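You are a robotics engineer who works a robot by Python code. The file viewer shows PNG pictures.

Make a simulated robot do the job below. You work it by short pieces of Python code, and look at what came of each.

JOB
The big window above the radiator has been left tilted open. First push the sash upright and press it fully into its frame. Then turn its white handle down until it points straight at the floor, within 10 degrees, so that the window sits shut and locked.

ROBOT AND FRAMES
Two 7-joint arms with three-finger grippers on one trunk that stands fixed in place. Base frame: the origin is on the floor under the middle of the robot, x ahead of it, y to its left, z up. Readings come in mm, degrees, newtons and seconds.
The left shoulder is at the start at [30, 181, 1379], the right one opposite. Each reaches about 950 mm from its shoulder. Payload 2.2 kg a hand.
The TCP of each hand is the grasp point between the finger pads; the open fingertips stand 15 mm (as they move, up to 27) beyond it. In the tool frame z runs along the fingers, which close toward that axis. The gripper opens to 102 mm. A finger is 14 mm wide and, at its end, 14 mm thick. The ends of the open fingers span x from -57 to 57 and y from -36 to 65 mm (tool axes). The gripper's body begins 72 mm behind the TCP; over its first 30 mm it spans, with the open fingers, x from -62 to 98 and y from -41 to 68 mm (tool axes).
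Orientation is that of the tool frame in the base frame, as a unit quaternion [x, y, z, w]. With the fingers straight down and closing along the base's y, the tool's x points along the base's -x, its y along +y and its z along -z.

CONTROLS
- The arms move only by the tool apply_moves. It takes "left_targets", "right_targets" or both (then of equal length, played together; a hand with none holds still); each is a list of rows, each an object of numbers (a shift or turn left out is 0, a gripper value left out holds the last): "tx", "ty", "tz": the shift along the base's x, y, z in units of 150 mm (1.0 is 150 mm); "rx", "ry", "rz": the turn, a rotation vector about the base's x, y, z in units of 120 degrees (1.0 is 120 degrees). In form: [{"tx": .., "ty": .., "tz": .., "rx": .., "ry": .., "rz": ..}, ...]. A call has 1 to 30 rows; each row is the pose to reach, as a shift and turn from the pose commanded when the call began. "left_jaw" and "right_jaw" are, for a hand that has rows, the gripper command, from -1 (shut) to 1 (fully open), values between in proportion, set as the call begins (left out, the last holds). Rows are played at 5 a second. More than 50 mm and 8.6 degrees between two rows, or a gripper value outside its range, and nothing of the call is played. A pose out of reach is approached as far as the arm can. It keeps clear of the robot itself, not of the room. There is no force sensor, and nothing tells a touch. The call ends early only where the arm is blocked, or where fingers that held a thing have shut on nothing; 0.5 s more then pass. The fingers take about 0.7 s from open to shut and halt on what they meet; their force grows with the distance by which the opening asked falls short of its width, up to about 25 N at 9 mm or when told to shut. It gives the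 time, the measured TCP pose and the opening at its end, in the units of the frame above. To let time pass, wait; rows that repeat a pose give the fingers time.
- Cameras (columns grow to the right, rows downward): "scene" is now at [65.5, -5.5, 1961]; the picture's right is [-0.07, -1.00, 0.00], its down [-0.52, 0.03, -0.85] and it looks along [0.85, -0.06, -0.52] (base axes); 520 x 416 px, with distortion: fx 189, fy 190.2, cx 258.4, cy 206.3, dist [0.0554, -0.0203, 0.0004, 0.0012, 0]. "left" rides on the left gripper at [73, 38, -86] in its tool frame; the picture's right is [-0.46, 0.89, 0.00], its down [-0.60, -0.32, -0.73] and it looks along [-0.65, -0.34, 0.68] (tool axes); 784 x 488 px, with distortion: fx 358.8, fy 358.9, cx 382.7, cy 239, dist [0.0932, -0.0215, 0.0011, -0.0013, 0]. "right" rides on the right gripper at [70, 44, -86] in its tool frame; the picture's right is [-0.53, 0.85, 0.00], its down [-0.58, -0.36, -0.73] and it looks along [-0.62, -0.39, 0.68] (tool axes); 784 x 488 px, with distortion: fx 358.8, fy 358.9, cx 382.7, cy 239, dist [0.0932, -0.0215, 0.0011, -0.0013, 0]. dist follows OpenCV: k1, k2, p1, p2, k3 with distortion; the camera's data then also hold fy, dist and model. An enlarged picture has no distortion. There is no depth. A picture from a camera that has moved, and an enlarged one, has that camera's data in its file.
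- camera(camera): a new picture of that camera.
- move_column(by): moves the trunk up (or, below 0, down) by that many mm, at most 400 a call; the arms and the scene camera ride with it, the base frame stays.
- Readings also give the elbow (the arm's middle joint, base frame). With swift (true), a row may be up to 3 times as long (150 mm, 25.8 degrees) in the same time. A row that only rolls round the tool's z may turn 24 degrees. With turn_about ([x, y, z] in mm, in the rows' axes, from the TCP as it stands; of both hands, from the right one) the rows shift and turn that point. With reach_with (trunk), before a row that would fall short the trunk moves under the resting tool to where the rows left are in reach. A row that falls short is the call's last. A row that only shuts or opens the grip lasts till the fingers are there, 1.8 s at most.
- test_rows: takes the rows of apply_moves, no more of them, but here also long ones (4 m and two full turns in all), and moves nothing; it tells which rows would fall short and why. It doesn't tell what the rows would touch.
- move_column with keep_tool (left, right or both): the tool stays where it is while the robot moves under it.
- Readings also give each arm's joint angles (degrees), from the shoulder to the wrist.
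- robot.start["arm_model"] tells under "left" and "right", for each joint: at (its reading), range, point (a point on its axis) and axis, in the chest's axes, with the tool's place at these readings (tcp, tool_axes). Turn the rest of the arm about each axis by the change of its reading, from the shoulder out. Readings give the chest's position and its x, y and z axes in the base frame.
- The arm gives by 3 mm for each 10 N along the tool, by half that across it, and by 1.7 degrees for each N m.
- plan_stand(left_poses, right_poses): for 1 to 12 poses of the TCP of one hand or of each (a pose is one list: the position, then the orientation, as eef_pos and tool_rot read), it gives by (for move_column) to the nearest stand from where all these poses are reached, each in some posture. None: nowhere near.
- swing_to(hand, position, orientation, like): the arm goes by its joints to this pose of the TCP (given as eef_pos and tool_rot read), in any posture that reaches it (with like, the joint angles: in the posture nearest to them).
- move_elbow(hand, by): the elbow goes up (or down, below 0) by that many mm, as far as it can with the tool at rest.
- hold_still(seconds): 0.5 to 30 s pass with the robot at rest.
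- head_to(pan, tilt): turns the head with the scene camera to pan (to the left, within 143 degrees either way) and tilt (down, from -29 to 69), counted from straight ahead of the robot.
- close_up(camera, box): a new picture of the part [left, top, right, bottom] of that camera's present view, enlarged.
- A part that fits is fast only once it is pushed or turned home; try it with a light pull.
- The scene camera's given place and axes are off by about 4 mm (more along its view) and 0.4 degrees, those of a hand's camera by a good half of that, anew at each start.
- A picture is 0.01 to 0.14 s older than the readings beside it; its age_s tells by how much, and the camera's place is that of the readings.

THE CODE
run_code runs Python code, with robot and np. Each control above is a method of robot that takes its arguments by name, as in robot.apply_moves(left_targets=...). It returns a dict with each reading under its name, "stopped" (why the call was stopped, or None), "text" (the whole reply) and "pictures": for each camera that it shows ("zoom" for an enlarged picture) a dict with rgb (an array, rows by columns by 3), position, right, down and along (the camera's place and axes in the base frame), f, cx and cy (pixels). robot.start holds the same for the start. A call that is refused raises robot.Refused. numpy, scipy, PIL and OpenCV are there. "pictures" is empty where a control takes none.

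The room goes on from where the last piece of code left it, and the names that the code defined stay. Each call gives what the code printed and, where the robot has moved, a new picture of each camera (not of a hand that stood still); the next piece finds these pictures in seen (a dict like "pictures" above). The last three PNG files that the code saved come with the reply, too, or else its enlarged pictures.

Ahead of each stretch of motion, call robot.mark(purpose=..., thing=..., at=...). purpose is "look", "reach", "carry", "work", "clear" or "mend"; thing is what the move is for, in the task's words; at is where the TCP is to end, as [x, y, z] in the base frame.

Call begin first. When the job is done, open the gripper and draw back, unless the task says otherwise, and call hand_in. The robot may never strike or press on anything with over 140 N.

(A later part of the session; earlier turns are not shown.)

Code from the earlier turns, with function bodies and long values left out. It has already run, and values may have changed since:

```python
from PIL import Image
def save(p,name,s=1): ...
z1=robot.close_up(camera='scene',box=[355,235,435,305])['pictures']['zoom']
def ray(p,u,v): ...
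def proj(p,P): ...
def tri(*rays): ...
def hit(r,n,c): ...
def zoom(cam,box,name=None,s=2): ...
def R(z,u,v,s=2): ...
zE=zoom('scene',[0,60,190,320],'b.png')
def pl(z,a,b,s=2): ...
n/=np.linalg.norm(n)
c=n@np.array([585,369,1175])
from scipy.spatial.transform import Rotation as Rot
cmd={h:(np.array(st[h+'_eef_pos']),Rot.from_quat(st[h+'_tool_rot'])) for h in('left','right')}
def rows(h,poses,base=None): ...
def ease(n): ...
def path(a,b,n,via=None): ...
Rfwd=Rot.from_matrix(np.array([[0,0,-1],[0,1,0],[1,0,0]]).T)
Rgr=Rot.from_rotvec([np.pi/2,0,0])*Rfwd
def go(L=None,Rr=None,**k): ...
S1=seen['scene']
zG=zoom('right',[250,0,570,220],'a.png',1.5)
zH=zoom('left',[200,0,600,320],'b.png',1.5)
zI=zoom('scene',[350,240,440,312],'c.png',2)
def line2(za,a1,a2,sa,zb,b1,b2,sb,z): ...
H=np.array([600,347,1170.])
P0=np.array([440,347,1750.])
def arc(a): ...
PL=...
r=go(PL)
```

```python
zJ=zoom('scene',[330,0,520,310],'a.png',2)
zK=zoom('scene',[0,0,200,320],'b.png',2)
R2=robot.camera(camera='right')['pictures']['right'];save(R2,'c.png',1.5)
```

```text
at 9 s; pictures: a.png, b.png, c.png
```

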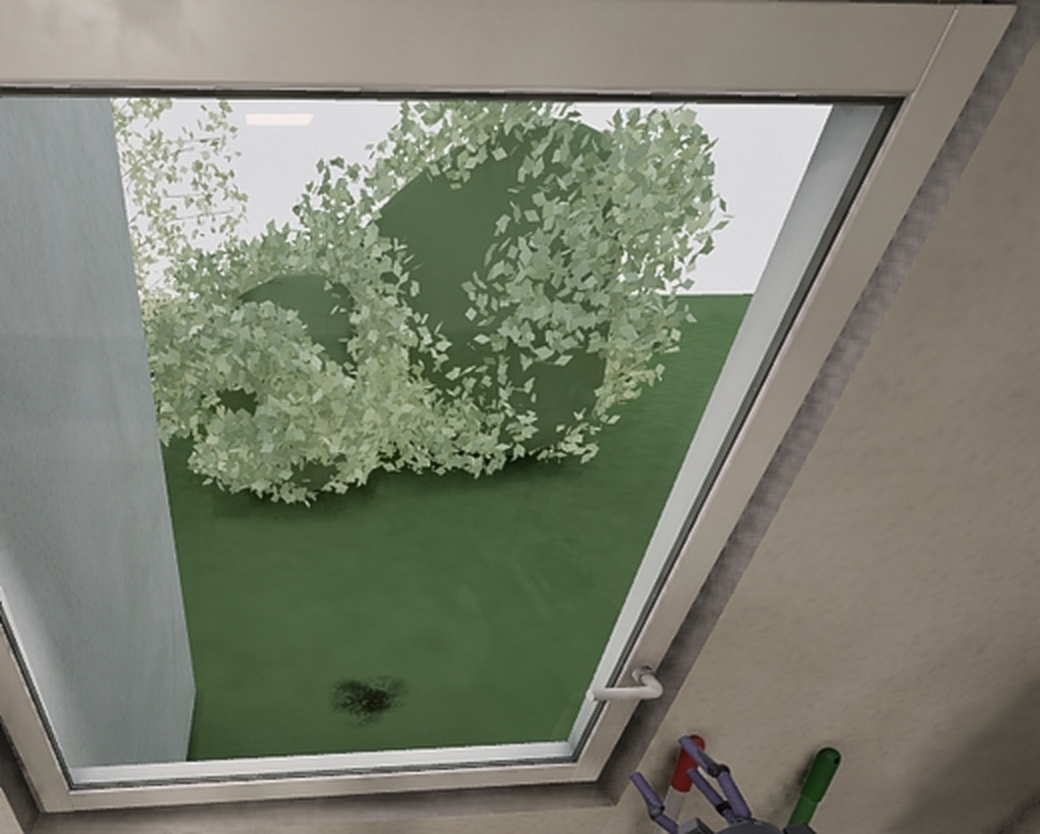

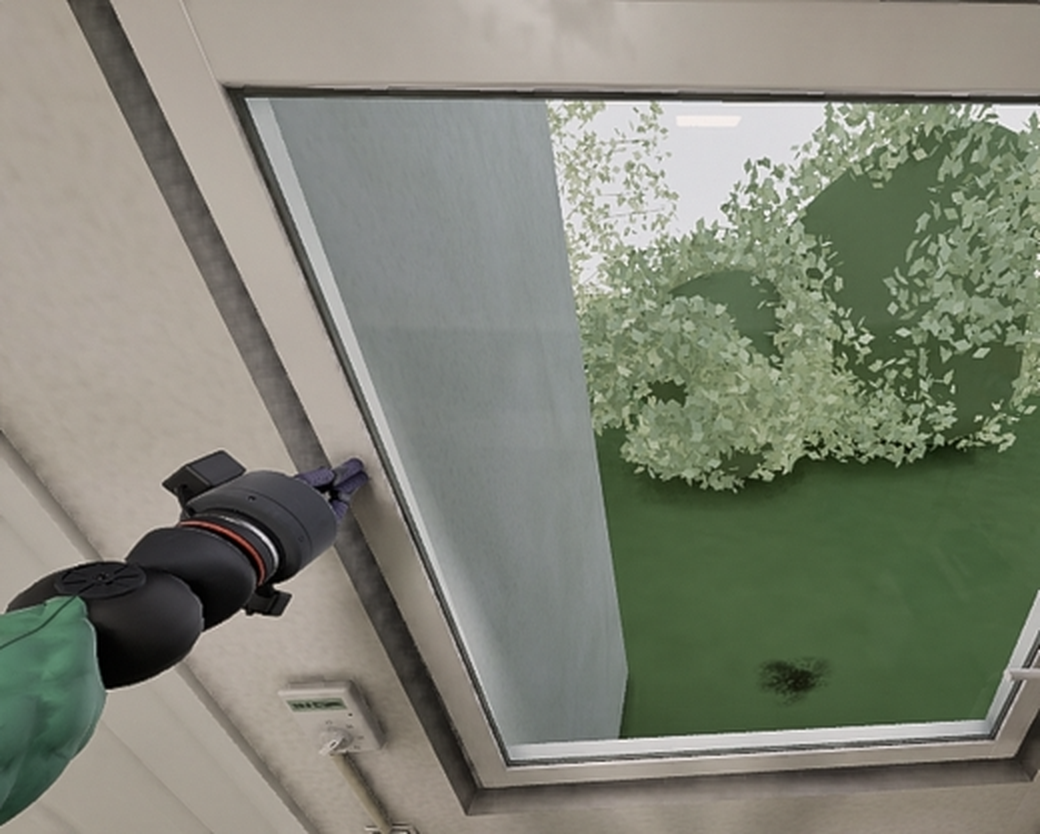

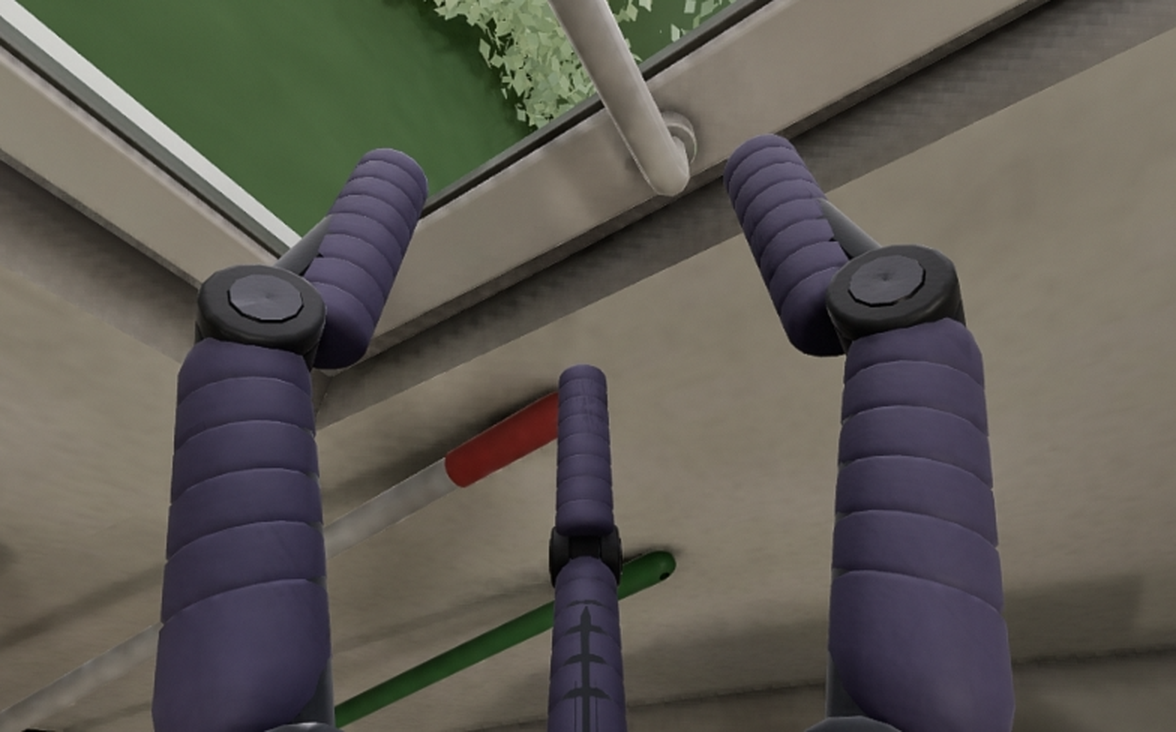

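```python
def vd(a,b):
    d=np.cross(a,b);d/=np.linalg.norm(d)*np.sign(d[2]);return d,np.degrees(np.arctan2(-d[0],d[2]))
print('sash outer',vd(pl(zJ,(1015,8),(597,779)),pl(zK,(107,0),(484,787))))
print('sash inner',vd(pl(zJ,(906,97),(577,762)),pl(zK,(224,87),(506,766))))
print('reveal',vd(pl(zJ,(1040,33),(615,804)),pl(zK,(68,0),(468,814))))
```

```text
sash outer (array([-0.032,  0.007,  0.999]), np.float64(1.8331434299456784))
sash inner (array([-0.033,  0.005,  0.999]), np.float64(1.8688369007754313))
reveal (array([-0.004,  0.005,  1.   ]), np.float64(0.24356416411651696))
at 9 s; pictures: none, as the robot has not moved
```

```python
robot.mark(purpose='work',thing='window sash',at=[564,347,1772])
r=go(path(cmd['left'],([564,347,1772],Rfwd),6))
```

```text
t: 10.7
left_eef_pos: [554.7, 349.4, 1773.1]
left_tool_rot: [0.001, 0.708, -0.001, 0.706]
left_opening: 0.0
left_joint angles: [4.1, -18.9, 12.8, 91.9, 43.6, 5.9, -63.5]
left_elbow: [-9.9, 306.2, 1725.1]
right_eef_pos: [407.1, -495.5, 1433.5]
right_tool_rot: [0.499, 0.5, 0.5, 0.501]
right_opening: 68.9
right_joint angles: [61.6, -34.5, 57.2, 99.5, 106.1, 66.4, -55.9]
right_elbow: [32.1, -288.1, 1672.1]
left joints allow a turn about the tool's z of: [130.0, -250.0]
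trunk travel left (down, up): [-463.0, 77.0]
chest position: [-1.6, -0.5, 1376.3]
chest axes: [[1.0, 0.0001, 0.0015], [-0.0001, 1.0, -0.0001], [-0.0015, 0.0001, 1.0]]
head pan, tilt: [-3.8, 31.4]
stopped None
left err [-9.3  2.4  1.1] [ 0.     0.162 -0.162]
right err [-2.9 -0.5  1.5] [-0.115 -0.115 -0.   ]
at 11 s; pictures: scene, left
```

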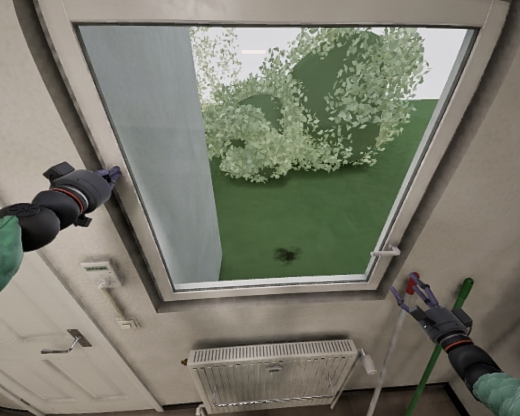

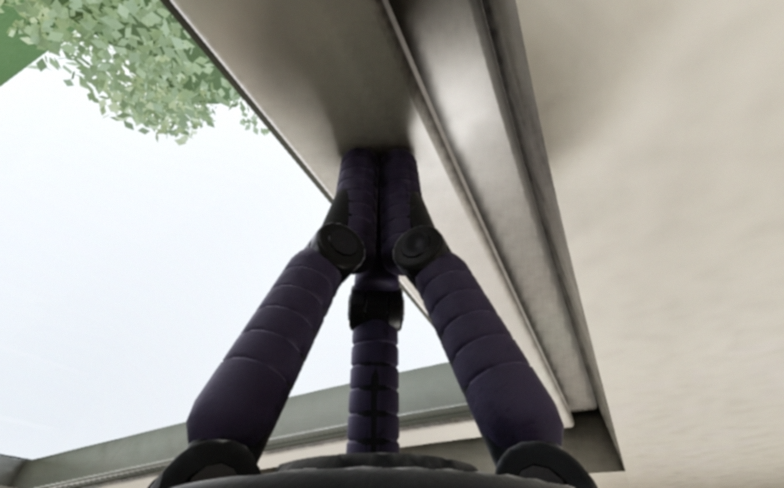

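```python
zM0=zoom('scene',[455,0,520,52])
robot.mark(purpose='work',thing='window sash',at=[570,347,1772])
r=go(path(cmd['left'],([570,347,1772],Rfwd),3))
zM1=zoom('scene',[455,0,520,52])
Image.fromarray(np.hstack([zM0['rgb'],zM1['rgb']])).save('a.png')
zN=zoom('scene',[350,220,425,280],'b.png',2)
zO=zoom('right',[330,0,530,160],'c.png',1.5)
```

```text
t: 11.5
left_eef_pos: [554.7, 349.4, 1773.1]
left_tool_rot: [0.001, 0.708, -0.001, 0.707]
left_opening: 0.0
left_joint angles: [4.0, -18.5, 12.9, 91.6, 43.5, 5.9, -63.4]
left_elbow: [-8.2, 303.3, 1725.0]
right_eef_pos: [404.1, -494.9, 1434.9]
right_tool_rot: [0.498, 0.5, 0.501, 0.501]
right_opening: 68.9
right_joint angles: [61.6, -34.5, 57.2, 99.5, 106.1, 66.4, -55.9]
right_elbow: [32.1, -288.1, 1672.1]
left joints allow a turn about the tool's z of: [140.0, -250.0]
trunk travel left (down, up): [-463.0, 77.0]
chest position: [-3.9, -0.4, 1377.0]
chest axes: [[1.0, 0.0003, 0.0031], [-0.0003, 1.0, -0.0001], [-0.0031, 0.0001, 1.0]]
head pan, tilt: [-3.8, 31.4]
stopped None
left err [-15.3   2.4   1.1] [ 0.     0.081 -0.162]
right err [-5.9  0.1  2.9] [-0.115 -0.229  0.115]
at 11 s; pictures: scene, a.png, b.png, c.png
```

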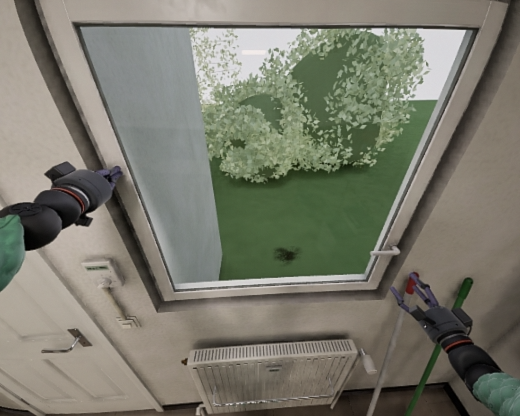

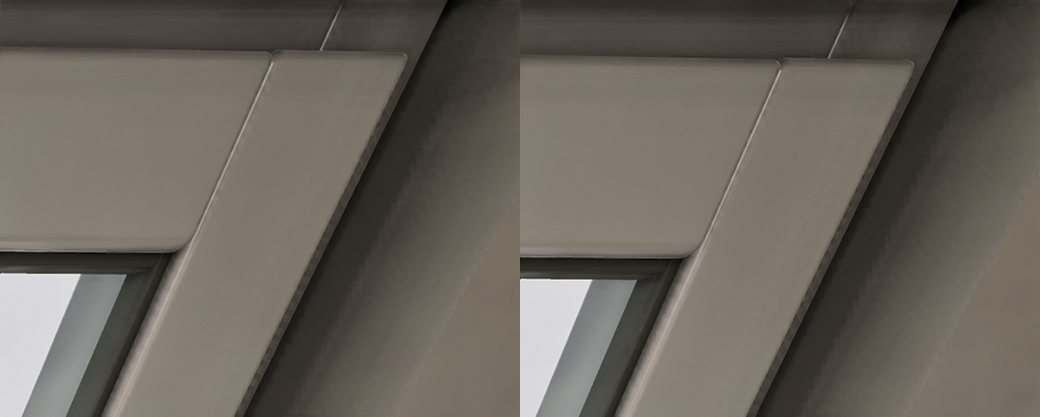

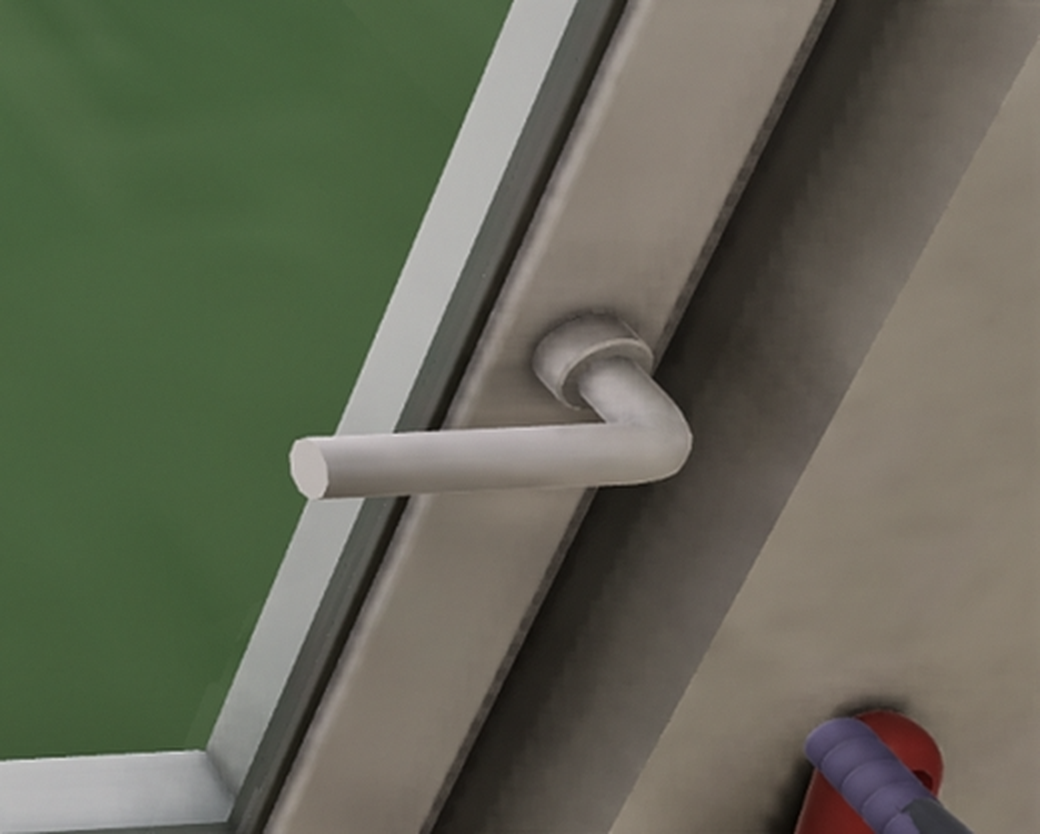

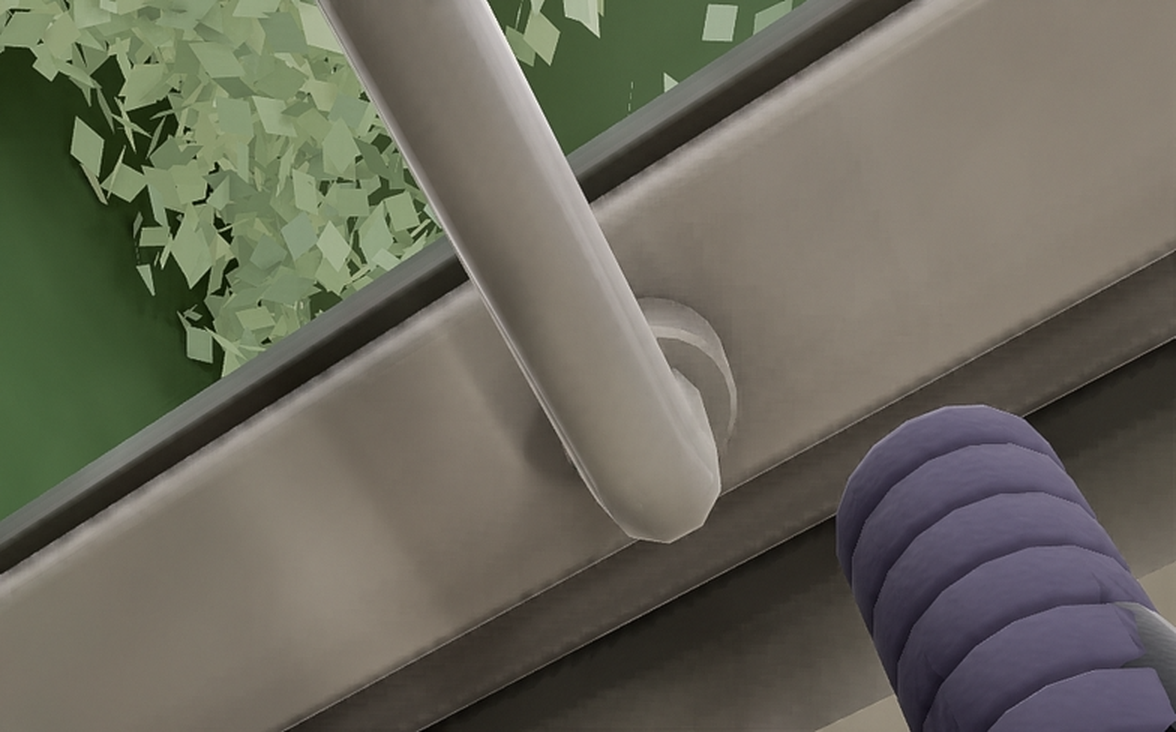

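```python
def mid(z,a,b,s):
    n1=pl(z,*a,s);n2=pl(z,*b,s);m=n1+n2;return m/np.linalg.norm(m),np.arccos(n1@n2)
m1,a1=mid(zN,[(330,436),(600,423)],[(325,498),(650,483)],2)
m2,a2=mid(zO,[(319,0),(597,500)],[(487,0),(672,365)],1.5)
for y in(-470,-500,-530):
    P=np.linalg.solve(np.array([m1,m2,[0,1,0]]),[m1@zN['position'],m2@zO['position'],y])
    print(P,'dia',a1*np.linalg.norm((P-zN['position'])[[0,2]]),a2*np.linalg.norm((P-zO['position'])[[0,2]]))
print('tip',hit(R(zN,309,468),[1,0,0],P[0]))
print('rose front',tri(R(zN,608,374),R(zO,650,411,1.5)))
from scipy.optimize import least_squares
# rose front rim in the right camera
for xf in (562,566,570):
    pts=np.array([hit(R(zO,*a,1.5),[1,0,0],xf)[1:] for a in [(655,323),(690,335),(718,360),(735,392),(737,420),(724,458)]])
    s=least_squares(lambda q:np.linalg.norm(pts-q,axis=1)-14,[-548,1455]);print(xf,s.x,s.fun)
for xf in (574,578,582):
    print(xf,[hit(R(zO,*a,1.5),[1,0,0],xf)[1].round(1) for a in [(0,573),(915,0),(290,730),(1174,250)]])
```

```text
[ 537.617 -470.    1452.012] dia 14.307987061832435 15.40117216251738
[ 537.46  -500.    1452.067] dia 14.304971072139313 15.389957873164613
[ 537.304 -530.    1452.123] dia 14.30195524666766 15.378744028251143
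tip [ 537.304 -449.166 1452.34 ]
rose front (array([ 564.203, -546.083, 1453.605]), [2.001458737156144, 2.0014587371560326])
562 [-543.976 1450.873] [ 0.419 -0.1   -0.373 -0.027  0.155  0.187]
566 [-545.913 1450.718] [ 0.5   -0.101 -0.42  -0.062  0.155  0.267]
570 [-547.85  1450.565] [ 0.584 -0.101 -0.467 -0.099  0.156  0.35 ]
574 [np.float64(-516.7), np.float64(-517.6), np.float64(-567.5), np.float64(-567.5)]
578 [np.float64(-518.2), np.float64(-519.0), np.float64(-569.8), np.float64(-569.7)]
582 [np.float64(-519.6), np.float64(-520.4), np.float64(-572.0), np.float64(-571.9)]
at 11 s; pictures: none, as the robot has not moved
```

```python
cmd['right']=(np.array(r['right_eef_pos']),Rot.from_quat(r['right_tool_rot']))
G=[535,-484,1447]
robot.mark(purpose='reach',thing='white handle',at=G)
r=go(None,path(cmd['right'],(G,Rgr),8,via=[460,-484,1447]))
```

```text
t: 14.5
left_eef_pos: [554.7, 349.4, 1773.1]
left_tool_rot: [0.0, 0.708, 0.0, 0.706]
left_opening: 0.0
left_joint angles: [4.0, -18.5, 12.8, 91.6, 43.4, 5.8, -63.4]
left_elbow: [-8.2, 303.3, 1725.0]
right_eef_pos: [538.0, -485.1, 1445.2]
right_tool_rot: [0.502, 0.499, 0.498, 0.502]
right_opening: 68.9
right_joint angles: [42.5, -22.1, 56.8, 85.1, 118.8, 49.9, -60.7]
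right_elbow: [79.6, -330.2, 1648.7]
right joints allow a turn about the tool's z of: [240.0, -130.0]
trunk travel left (down, up): [-463.0, 77.0]
chest position: [-3.9, -0.4, 1377.0]
chest axes: [[1.0, 0.0001, 0.0032], [-0.0001, 1.0, -0.0001], [-0.0032, 0.0001, 1.0]]
head pan, tilt: [-3.8, 31.4]
stopped None
left err [-15.3   2.4   1.1] [0.    0.162 0.   ]
right err [ 3.  -1.1 -1.8] [-0.057  0.057 -0.401]
at 15 s; pictures: scene, right
```

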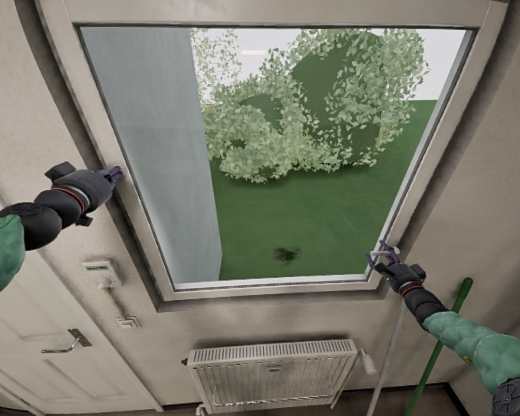

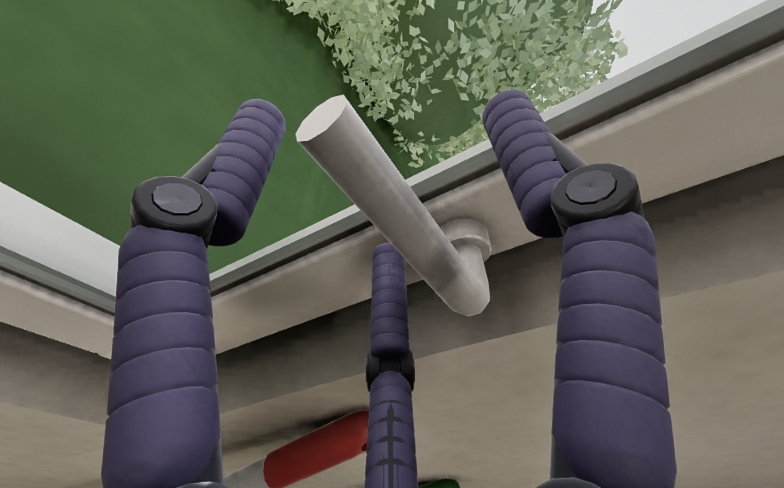

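```python
zP=zoom('right',[270,80,530,330],'a.png',1.5)
zQ=zoom('scene',[350,220,425,280],'b.png',2)
```

```text
at 15 s; pictures: a.png, b.png
```

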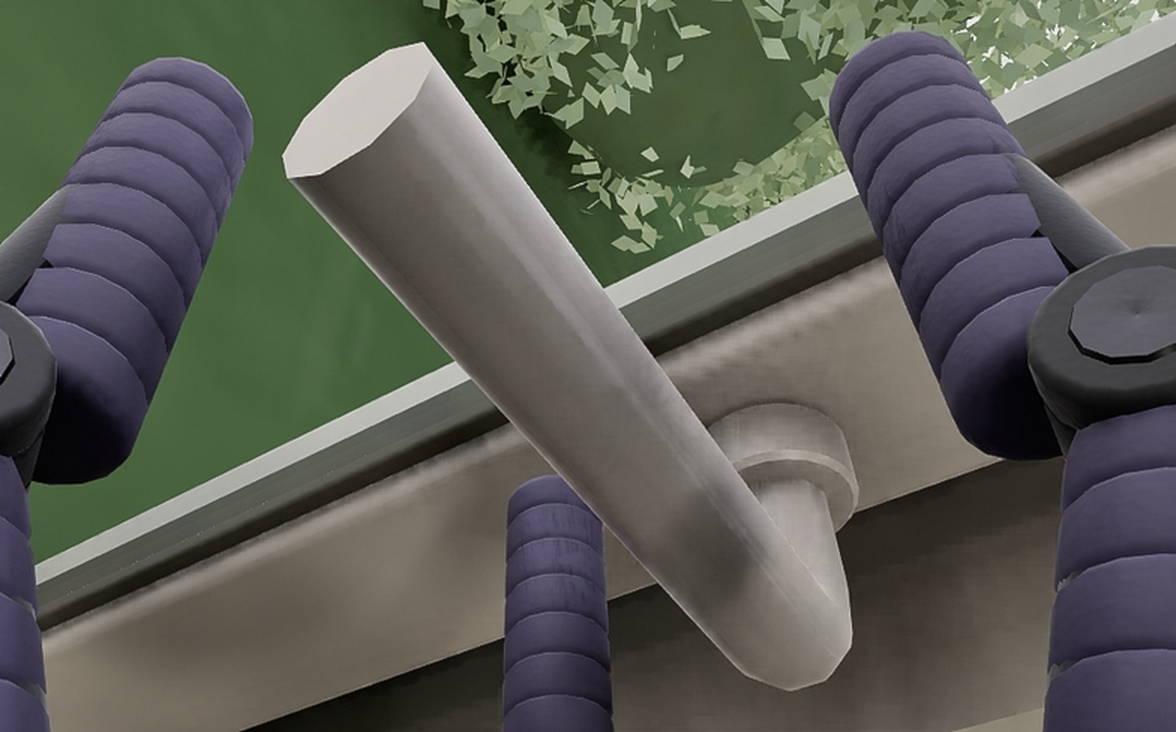

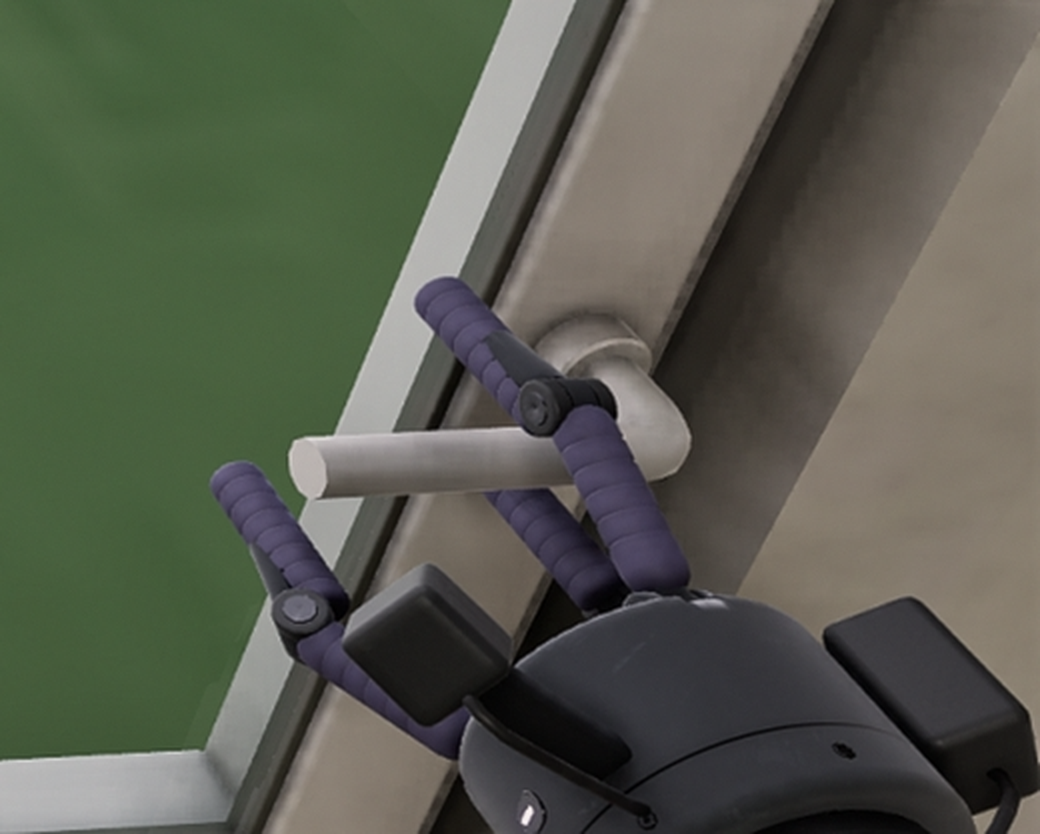

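```python
m3,a3=mid(zP,[(287,178),(737,668)],[(424,43),(770,517)],1.5)
for y in(-470,-520):
    A=np.array([m1,m2,m3,[0,1,0]]);b=[m1@zN['position'],m2@zO['position'],m3@zP['position'],y]
    print(np.linalg.lstsq(A,b,rcond=None)[0],np.linalg.solve(A[1:],b[1:]))
print('tip',tri(R(zQ,308,468),R(zP,357,112,1.5)))
def res(q):
    o=[]
    for z,ps in((zO,[(655,323),(690,335),(718,360),(735,392),(737,420),(724,458)]),(zP,[(735,462),(770,450),(810,451),(845,468),(859,497),(842,528)])):
        o+=[np.linalg.norm(hit(R(z,*a,1.5),[1,0,0],q[0])[1:]-q[1:3])-q[3] for a in ps]
    return o
s=least_squares(res,[566,-546,1451,14]);print(s.x,np.abs(s.fun).max())
robot.mark(purpose='reach',thing='white handle',at=[538,-485,1446])
r=go(None,[(cmd['right'][0]+[0,0,1],cmd['right'][1])],right_jaw=-1)
```

```text
[ 537.546 -470.    1451.593] [ 533.924 -470.    1452.431]
[ 537.287 -520.    1451.696] [ 533.748 -520.    1452.514]
tip (array([ 535.305, -446.014, 1453.169]), [1.83075904813251, 1.830759048132376])
[ 564.116 -545.045 1451.35    13.613] 0.5874174779724957
t: 15.9
left_eef_pos: [554.7, 349.4, 1773.1]
left_tool_rot: [0.0, 0.708, 0.0, 0.707]
left_opening: 0.0
left_joint angles: [4.1, -18.5, 12.9, 91.6, 43.5, 5.9, -63.4]
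left_elbow: [-8.2, 303.3, 1725.0]
right_eef_pos: [538.5, -485.1, 1444.5]
right_tool_rot: [0.502, 0.499, 0.498, 0.501]
right_opening: 22.0
right_joint angles: [42.4, -22.1, 56.8, 85.2, 118.8, 49.7, -60.6]
right_elbow: [79.6, -330.2, 1648.7]
right joints allow a turn about the tool's z of: [240.0, -130.0]
trunk travel left (down, up): [-463.0, 77.0]
chest position: [-3.7, -0.7, 1377.0]
chest axes: [[1.0, 0.0001, 0.003], [-0.0001, 1.0, 0.0002], [-0.003, -0.0002, 1.0]]
head pan, tilt: [-3.8, 31.4]
stopped None
left err [-15.3   2.4   1.1] [0.    0.081 0.   ]
right err [ 3.5 -1.1 -3.5] [ 0.     0.115 -0.344]
at 16 s; pictures: scene, right, left
```

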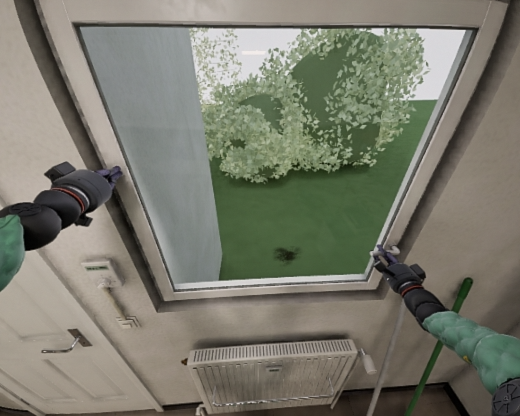

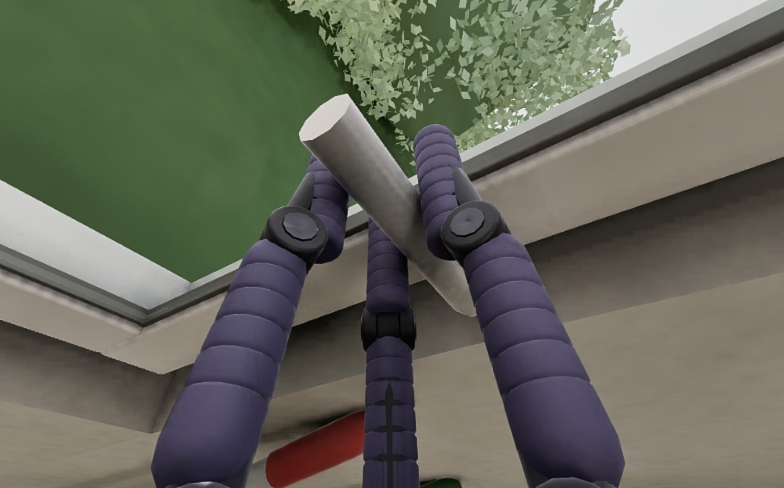

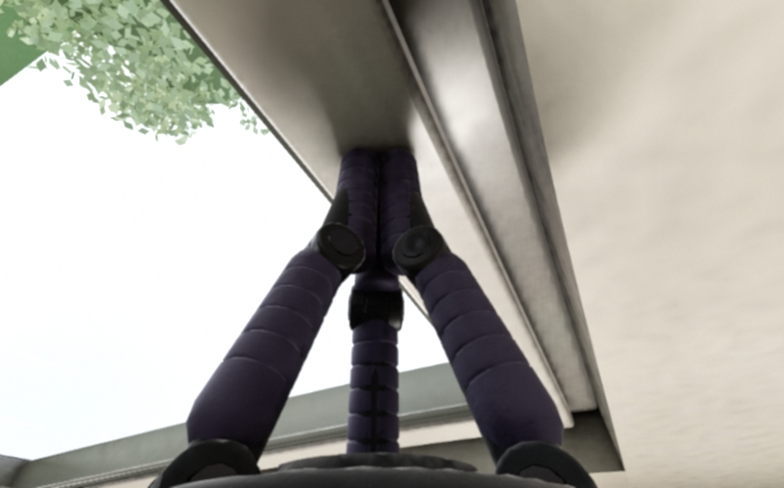

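```python
AX=np.array([535,-544.4,1453.0]);g0=cmd['right']
def turn(a):
    q=Rot.from_rotvec([-np.radians(a),0,0]);return (AX+q.apply(g0[0]-AX),q*g0[1])
print(robot.test_rows(right_targets=rows('right',[turn(a) for a in range(5,96,5)]))['text'])
robot.mark(purpose='work',thing='white handle',at=[float(x) for x in turn(90)[0]+[3,-1,-2]])
r=go(None,[turn(a) for a in (3,7,12,17,22)])
```

```text
every row is in reach
t: 17.6
left_eef_pos: [554.7, 349.4, 1773.1]
left_tool_rot: [0.0, 0.708, 0.0, 0.707]
left_opening: 0.0
left_joint angles: [4.0, -18.5, 12.8, 91.7, 43.4, 5.8, -63.3]
left_elbow: [-8.2, 303.3, 1725.0]
right_eef_pos: [538.5, -491.4, 1422.9]
right_tool_rot: [0.403, 0.581, 0.398, 0.585]
right_opening: 22.0
right_joint angles: [43.9, -22.0, 62.0, 81.0, 118.6, 51.6, -82.3]
right_elbow: [86.6, -332.7, 1633.3]
right joints allow a turn about the tool's z of: [260.0, -100.0]
trunk travel left (down, up): [-463.0, 77.0]
chest position: [-3.6, -0.3, 1377.0]
chest axes: [[1.0, 0.0001, 0.0029], [-0.0001, 1.0, -0.0001], [-0.0029, 0.0001, 1.0]]
head pan, tilt: [-3.8, 31.4]
stopped None
left err [-15.3   2.4   1.1] [0.    0.081 0.   ]
right err [ 3.5   -1.129 -2.838] [ 0.975 -0.042 -0.517]
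at 18 s; pictures: scene, right
```

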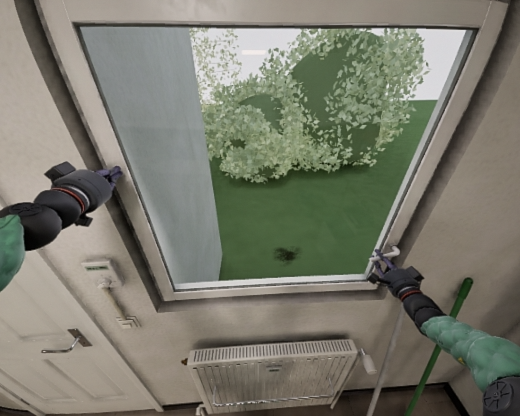

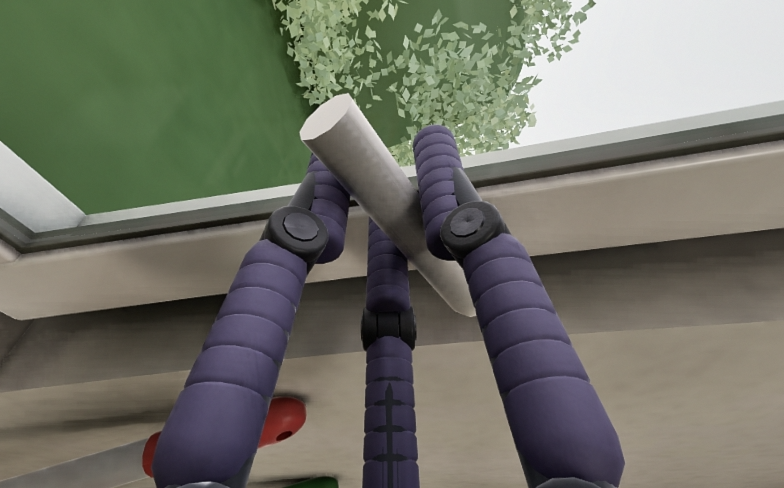

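```python
r=go(None,[turn(a) for a in (26,32,39,46,53,60,67,74,80,85,88.5,90.5)])
zR=zoom('scene',[345,230,425,294],'a.png',2)
```

```text
t: 20.5
left_eef_pos: [554.7, 349.3, 1773.1]
left_tool_rot: [0.001, 0.708, 0.0, 0.706]
left_opening: 0.0
left_joint angles: [4.2, -18.6, 12.8, 91.7, 43.5, 6.0, -63.4]
left_elbow: [-11.2, 305.4, 1723.3]
right_eef_pos: [538.9, -553.8, 1384.9]
right_tool_rot: [0.0, 0.706, -0.002, 0.709]
right_opening: 22.0
right_joint angles: [50.6, -16.7, 71.9, 61.5, 110.6, 55.4, -143.6]
right_elbow: [106.4, -356.5, 1586.0]
right joints allow a turn about the tool's z of: [330.0, -40.0]
trunk travel left (down, up): [-463.0, 77.0]
chest position: [-3.9, 0.4, 1377.9]
chest axes: [[1.0, 0.0, 0.0025], [0.0, 1.0, 0.0007], [-0.0025, -0.0007, 1.0]]
head pan, tilt: [-3.8, 31.4]
stopped None
left err [-15.3   2.3   1.1] [ 0.081  0.162 -0.081]
right err [ 3.9   -3.873 -7.746] [ 0.338 -0.244 -0.161]
at 20 s; pictures: scene, right, left, a.png
```

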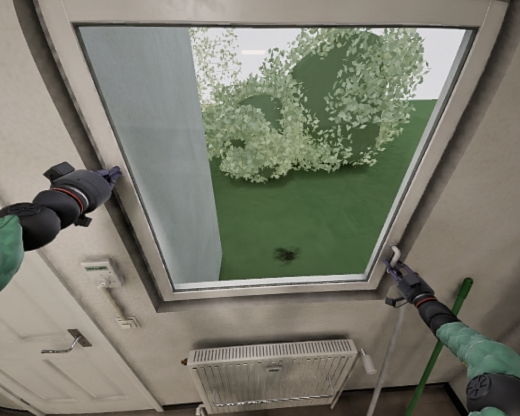

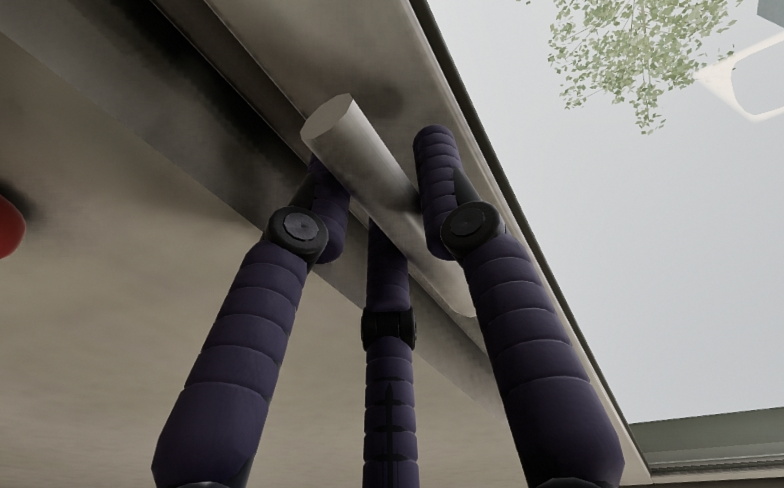

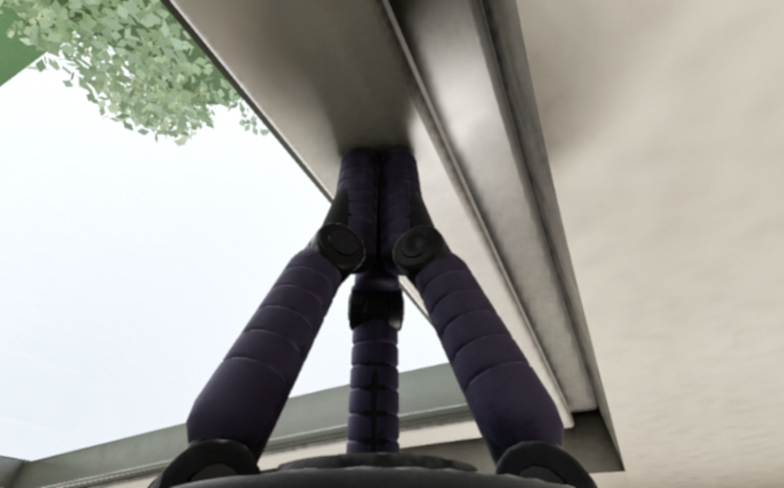

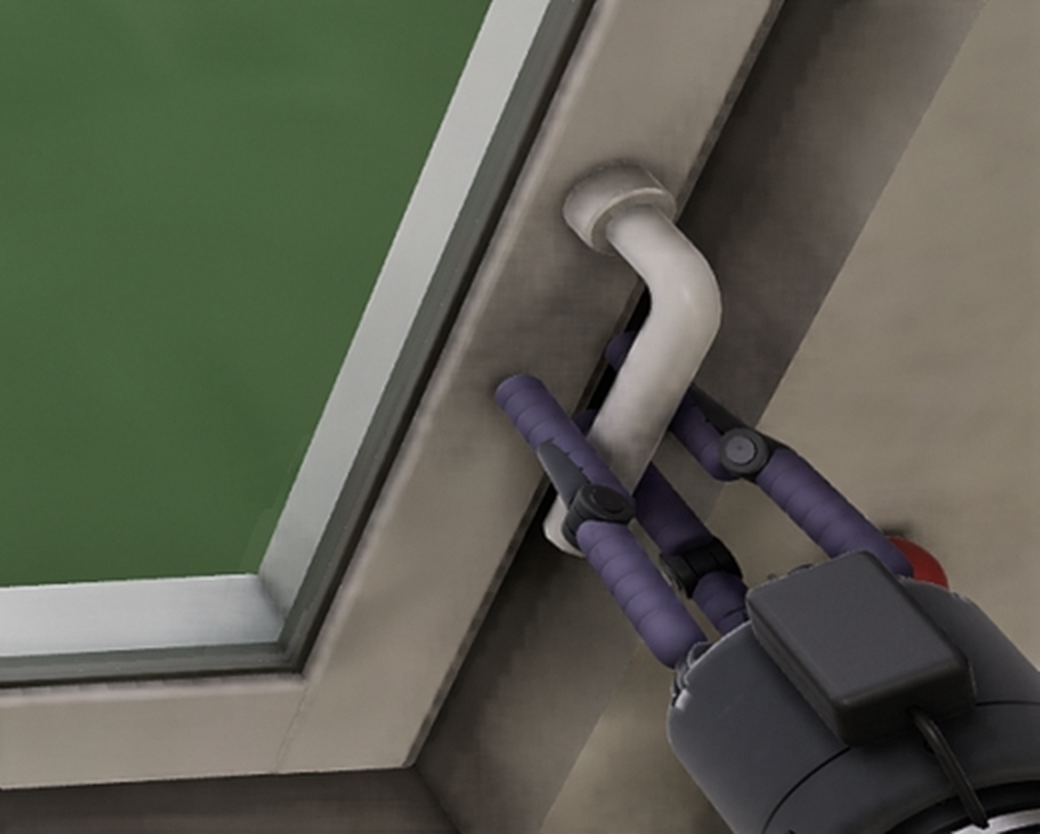

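```python
robot.mark(purpose='clear',thing='white handle',at=[420,-540,1390])
r=go(None,[cmd['right']],right_jaw=0.0)
pl_,pr_=cmd['left'],cmd['right']
r=go([(pl_[0]+[-d,0,0],pl_[1]) for d in (10,28,52,80)],[(pr_[0]+[-d,0,0],pr_[1]) for d in (8,24,44,66)])
if r['stopped'] is None:
    r=go([(pl_[0]+[-d,0,0],pl_[1]) for d in (100,122,140,150)],[(pr_[0]+[-d,y,0],pr_[1]) for d,y in ((84,3),(100,7),(112,11),(119,13))],left_jaw=1,right_jaw=1)
zS=zoom('scene',[345,230,425,294],'a.png',2)
zM2=zoom('scene',[455,0,520,52])
Image.fromarray(np.hstack([zM1['rgb'],zM2['rgb']])).save('b.png')
zT=zoom('right',[250,0,620,260],'c.png',1.5)
```

```text
t: 21.7
left_eef_pos: [554.7, 349.4, 1773.1]
left_tool_rot: [0.0, 0.707, 0.0, 0.707]
left_opening: 0.0
left_joint angles: [4.1, -18.4, 12.8, 91.7, 43.4, 5.8, -63.3]
left_elbow: [-11.5, 302.2, 1724.6]
right_eef_pos: [539.4, -551.6, 1390.7]
right_tool_rot: [-0.002, 0.704, -0.005, 0.71]
right_opening: 48.6
right_joint angles: [50.3, -17.0, 71.7, 61.5, 110.7, 55.1, -143.5]
right_elbow: [105.8, -353.5, 1589.9]
right joints allow a turn about the tool's z of: [330.0, -40.0]
trunk travel left (down, up): [-463.0, 77.0]
chest position: [-3.6, 0.0, 1377.1]
chest axes: [[1.0, 0.0001, 0.0031], [-0.0001, 1.0, 0.0001], [-0.0031, -0.0001, 1.0]]
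head pan, tilt: [-3.8, 31.4]
stopped None
left err [-15.3   2.4   1.1] [0. 0. 0.]
right err [ 4.4   -1.673 -1.946] [-0.067 -0.487 -0.241]
t: 24.4
left_eef_pos: [488.2, 348.4, 1774.6]
left_tool_rot: [0.002, 0.708, -0.001, 0.706]
left_opening: 0.0
left_joint angles: [5.5, -28.5, 10.7, 101.2, 39.6, 8.9, -59.4]
left_elbow: [-83.5, 296.0, 1712.2]
right_eef_pos: [474.5, -552.9, 1390.5]
right_tool_rot: [-0.002, 0.706, -0.004, 0.708]
right_opening: 48.6
right_joint angles: [58.1, -26.7, 74.1, 70.3, 106.5, 62.2, -142.4]
right_elbow: [71.6, -336.3, 1602.3]
left joints allow a turn about the tool's z of: [130.0, -240.0]
right joints allow a turn about the tool's z of: [330.0, -40.0]
trunk travel left (down, up): [-463.0, 77.0]
chest position: [1.3, 0.4, 1377.6]
chest axes: [[1.0, 0.0, -0.0014], [0.0, 1.0, 0.0004], [0.0014, -0.0004, 1.0]]
head pan, tilt: [-3.8, 31.4]
stopped None
left err [-1.8  1.4  2.6] [ 0.081  0.162 -0.243]
right err [ 5.5   -2.973 -2.146] [ 0.014 -0.163 -0.161]
t: 26.6
left_eef_pos: [419.4, 347.8, 1774.0]
left_tool_rot: [0.001, 0.707, 0.001, 0.708]
left_opening: 99.6
left_joint angles: [7.7, -37.8, 8.9, 108.5, 37.7, 13.0, -57.1]
left_elbow: [-139.5, 272.8, 1699.9]
right_eef_pos: [418.8, -537.6, 1391.3]
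right_tool_rot: [0.0, 0.707, -0.005, 0.708]
right_opening: 100.1
right_joint angles: [64.2, -34.7, 75.8, 78.2, 103.6, 67.5, -142.4]
right_elbow: [48.9, -309.1, 1618.4]
left joints allow a turn about the tool's z of: [120.0, -230.0]
right joints allow a turn about the tool's z of: [330.0, -30.0]
trunk travel left (down, up): [-463.0, 77.0]
chest position: [1.8, -1.2, 1377.8]
chest axes: [[1.0, 0.0, -0.0009], [0.0, 1.0, 0.0004], [0.0009, -0.0004, 1.0]]
head pan, tilt: [-3.8, 31.4]
stopped None
left err [-0.6  0.8  2. ] [ 0.162 -0.081  0.   ]
right err [ 2.8   -0.673 -1.346] [ 0.095 -0.083 -0.405]
at 27 s; pictures: scene, right, left, a.png, b.png, c.png
```

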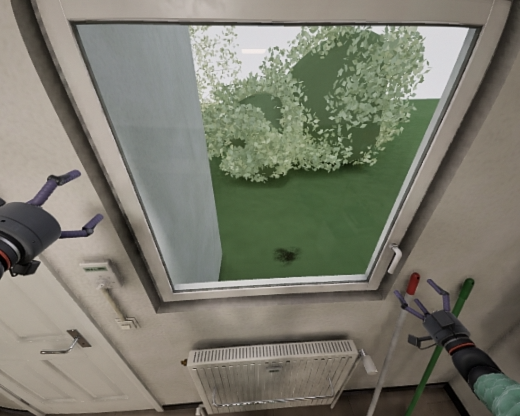

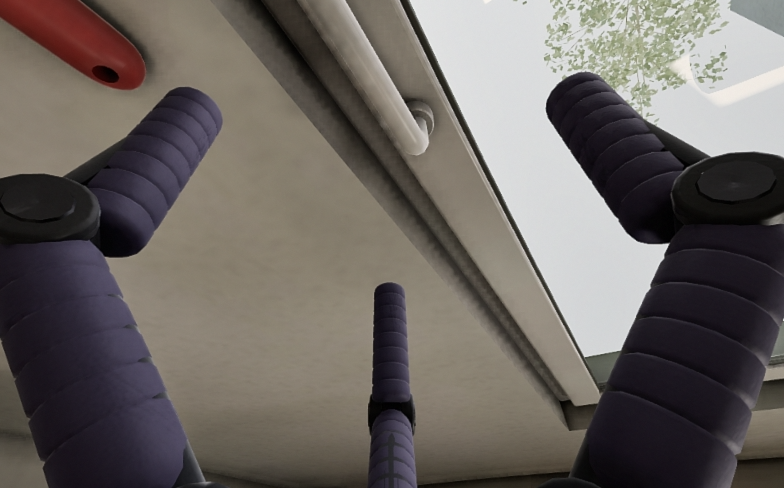

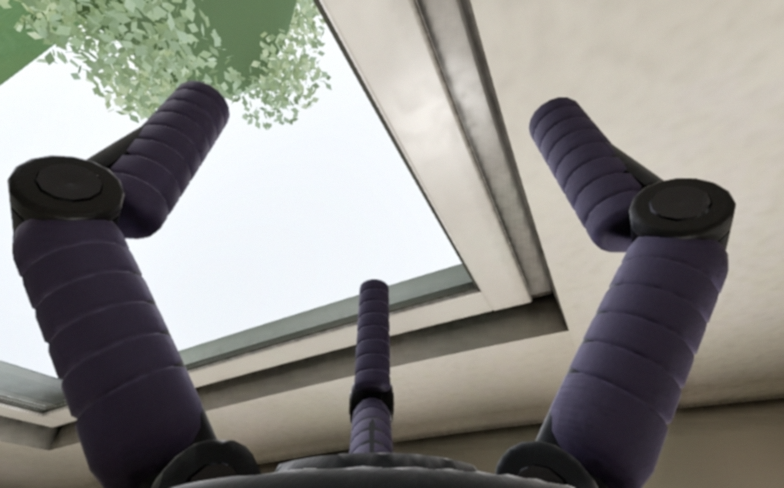

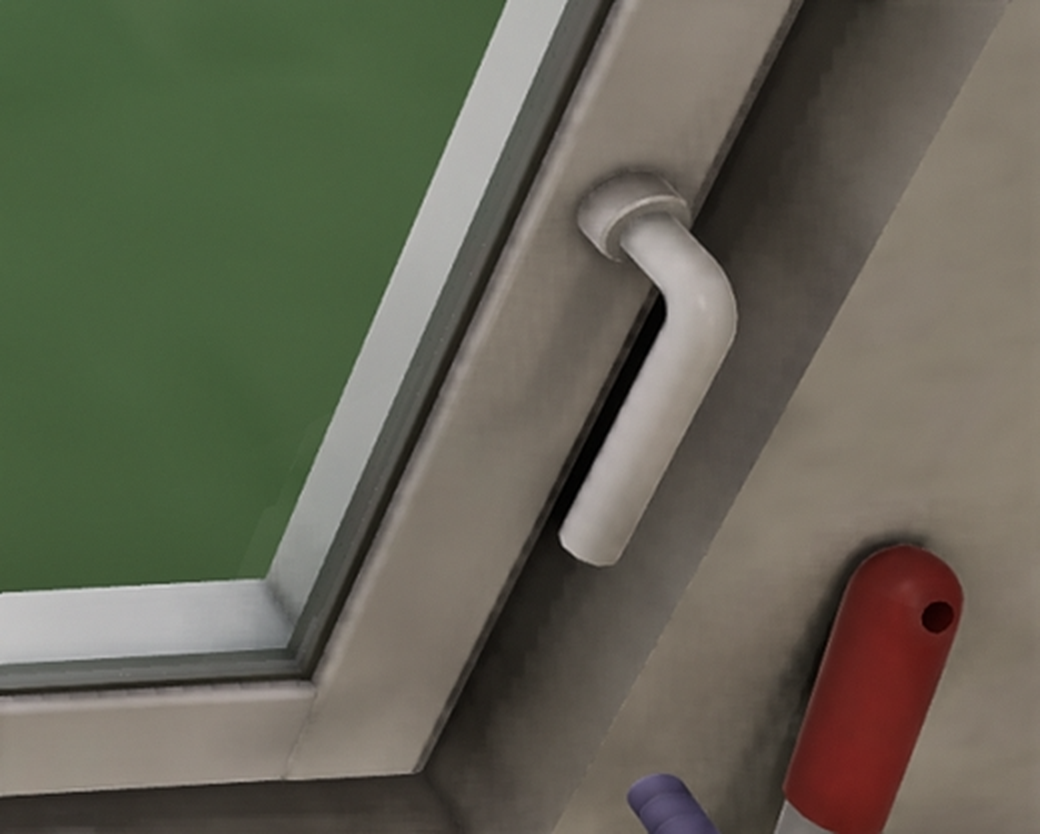

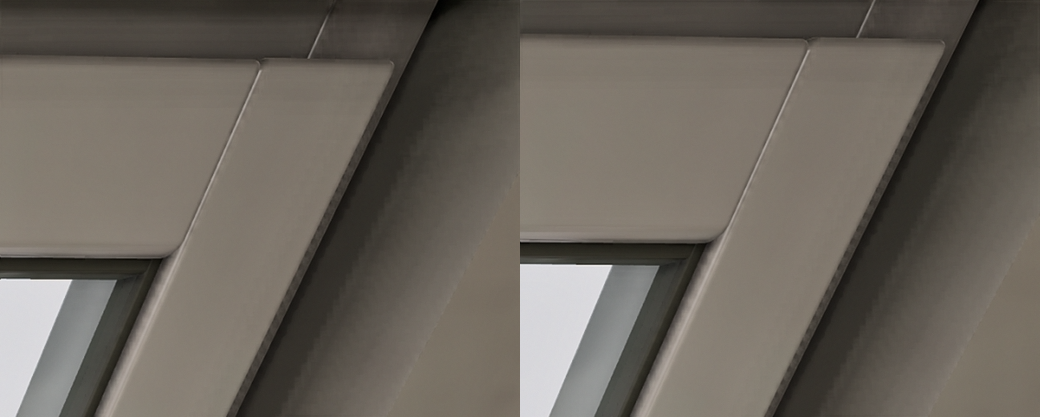

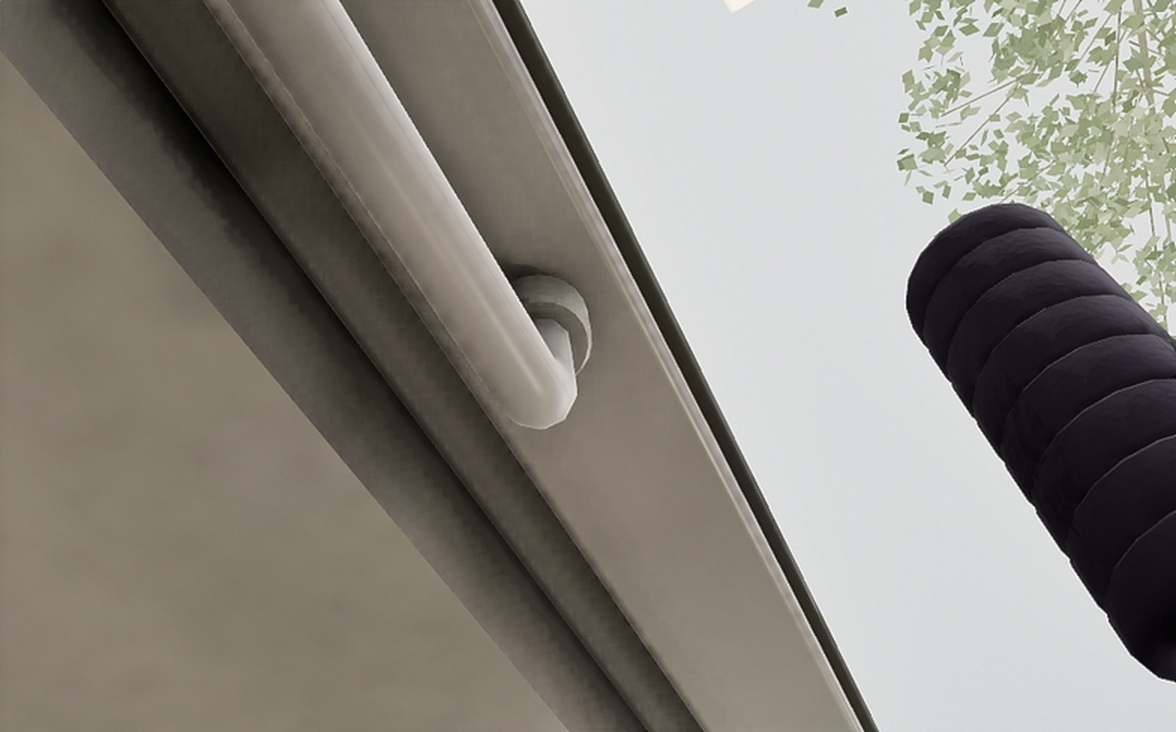

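```python
m,_=mid(zS,[(662,335),(560,535)],[(726,358),(621,556)],2)
d=np.cross(m,[1,0,0]);print('scene: handle off vertical',np.degrees(np.arctan(d[1]/d[2])))
d=np.cross(pl(zT,(340,0),(545,345),1.5),[1,0,0]);print('hand cam',np.degrees(np.arctan(d[1]/d[2])))
print('sash corner pressed/free',hit(ray(zM1,393,62),[1,0,0],581),hit(ray(zM2,944-520,41),[1,0,0],581))
print('mop hole before/after',hit(R(z1,797,512),[1,0,0],520),hit(R(zS,937,617),[1,0,0],520))
```

```text
scene: handle off vertical 0.07685352230355928
hand cam -0.42355181039534706
sash corner pressed/free [ 581.    -570.713 2122.054] [ 581.    -570.338 2122.152]
mop hole before/after [ 520.    -653.752 1333.437] [ 520.    -653.678 1332.862]
at 27 s; pictures: none, as the robot has not moved
```

Request:
hand_in()

```text
Handed in.
```

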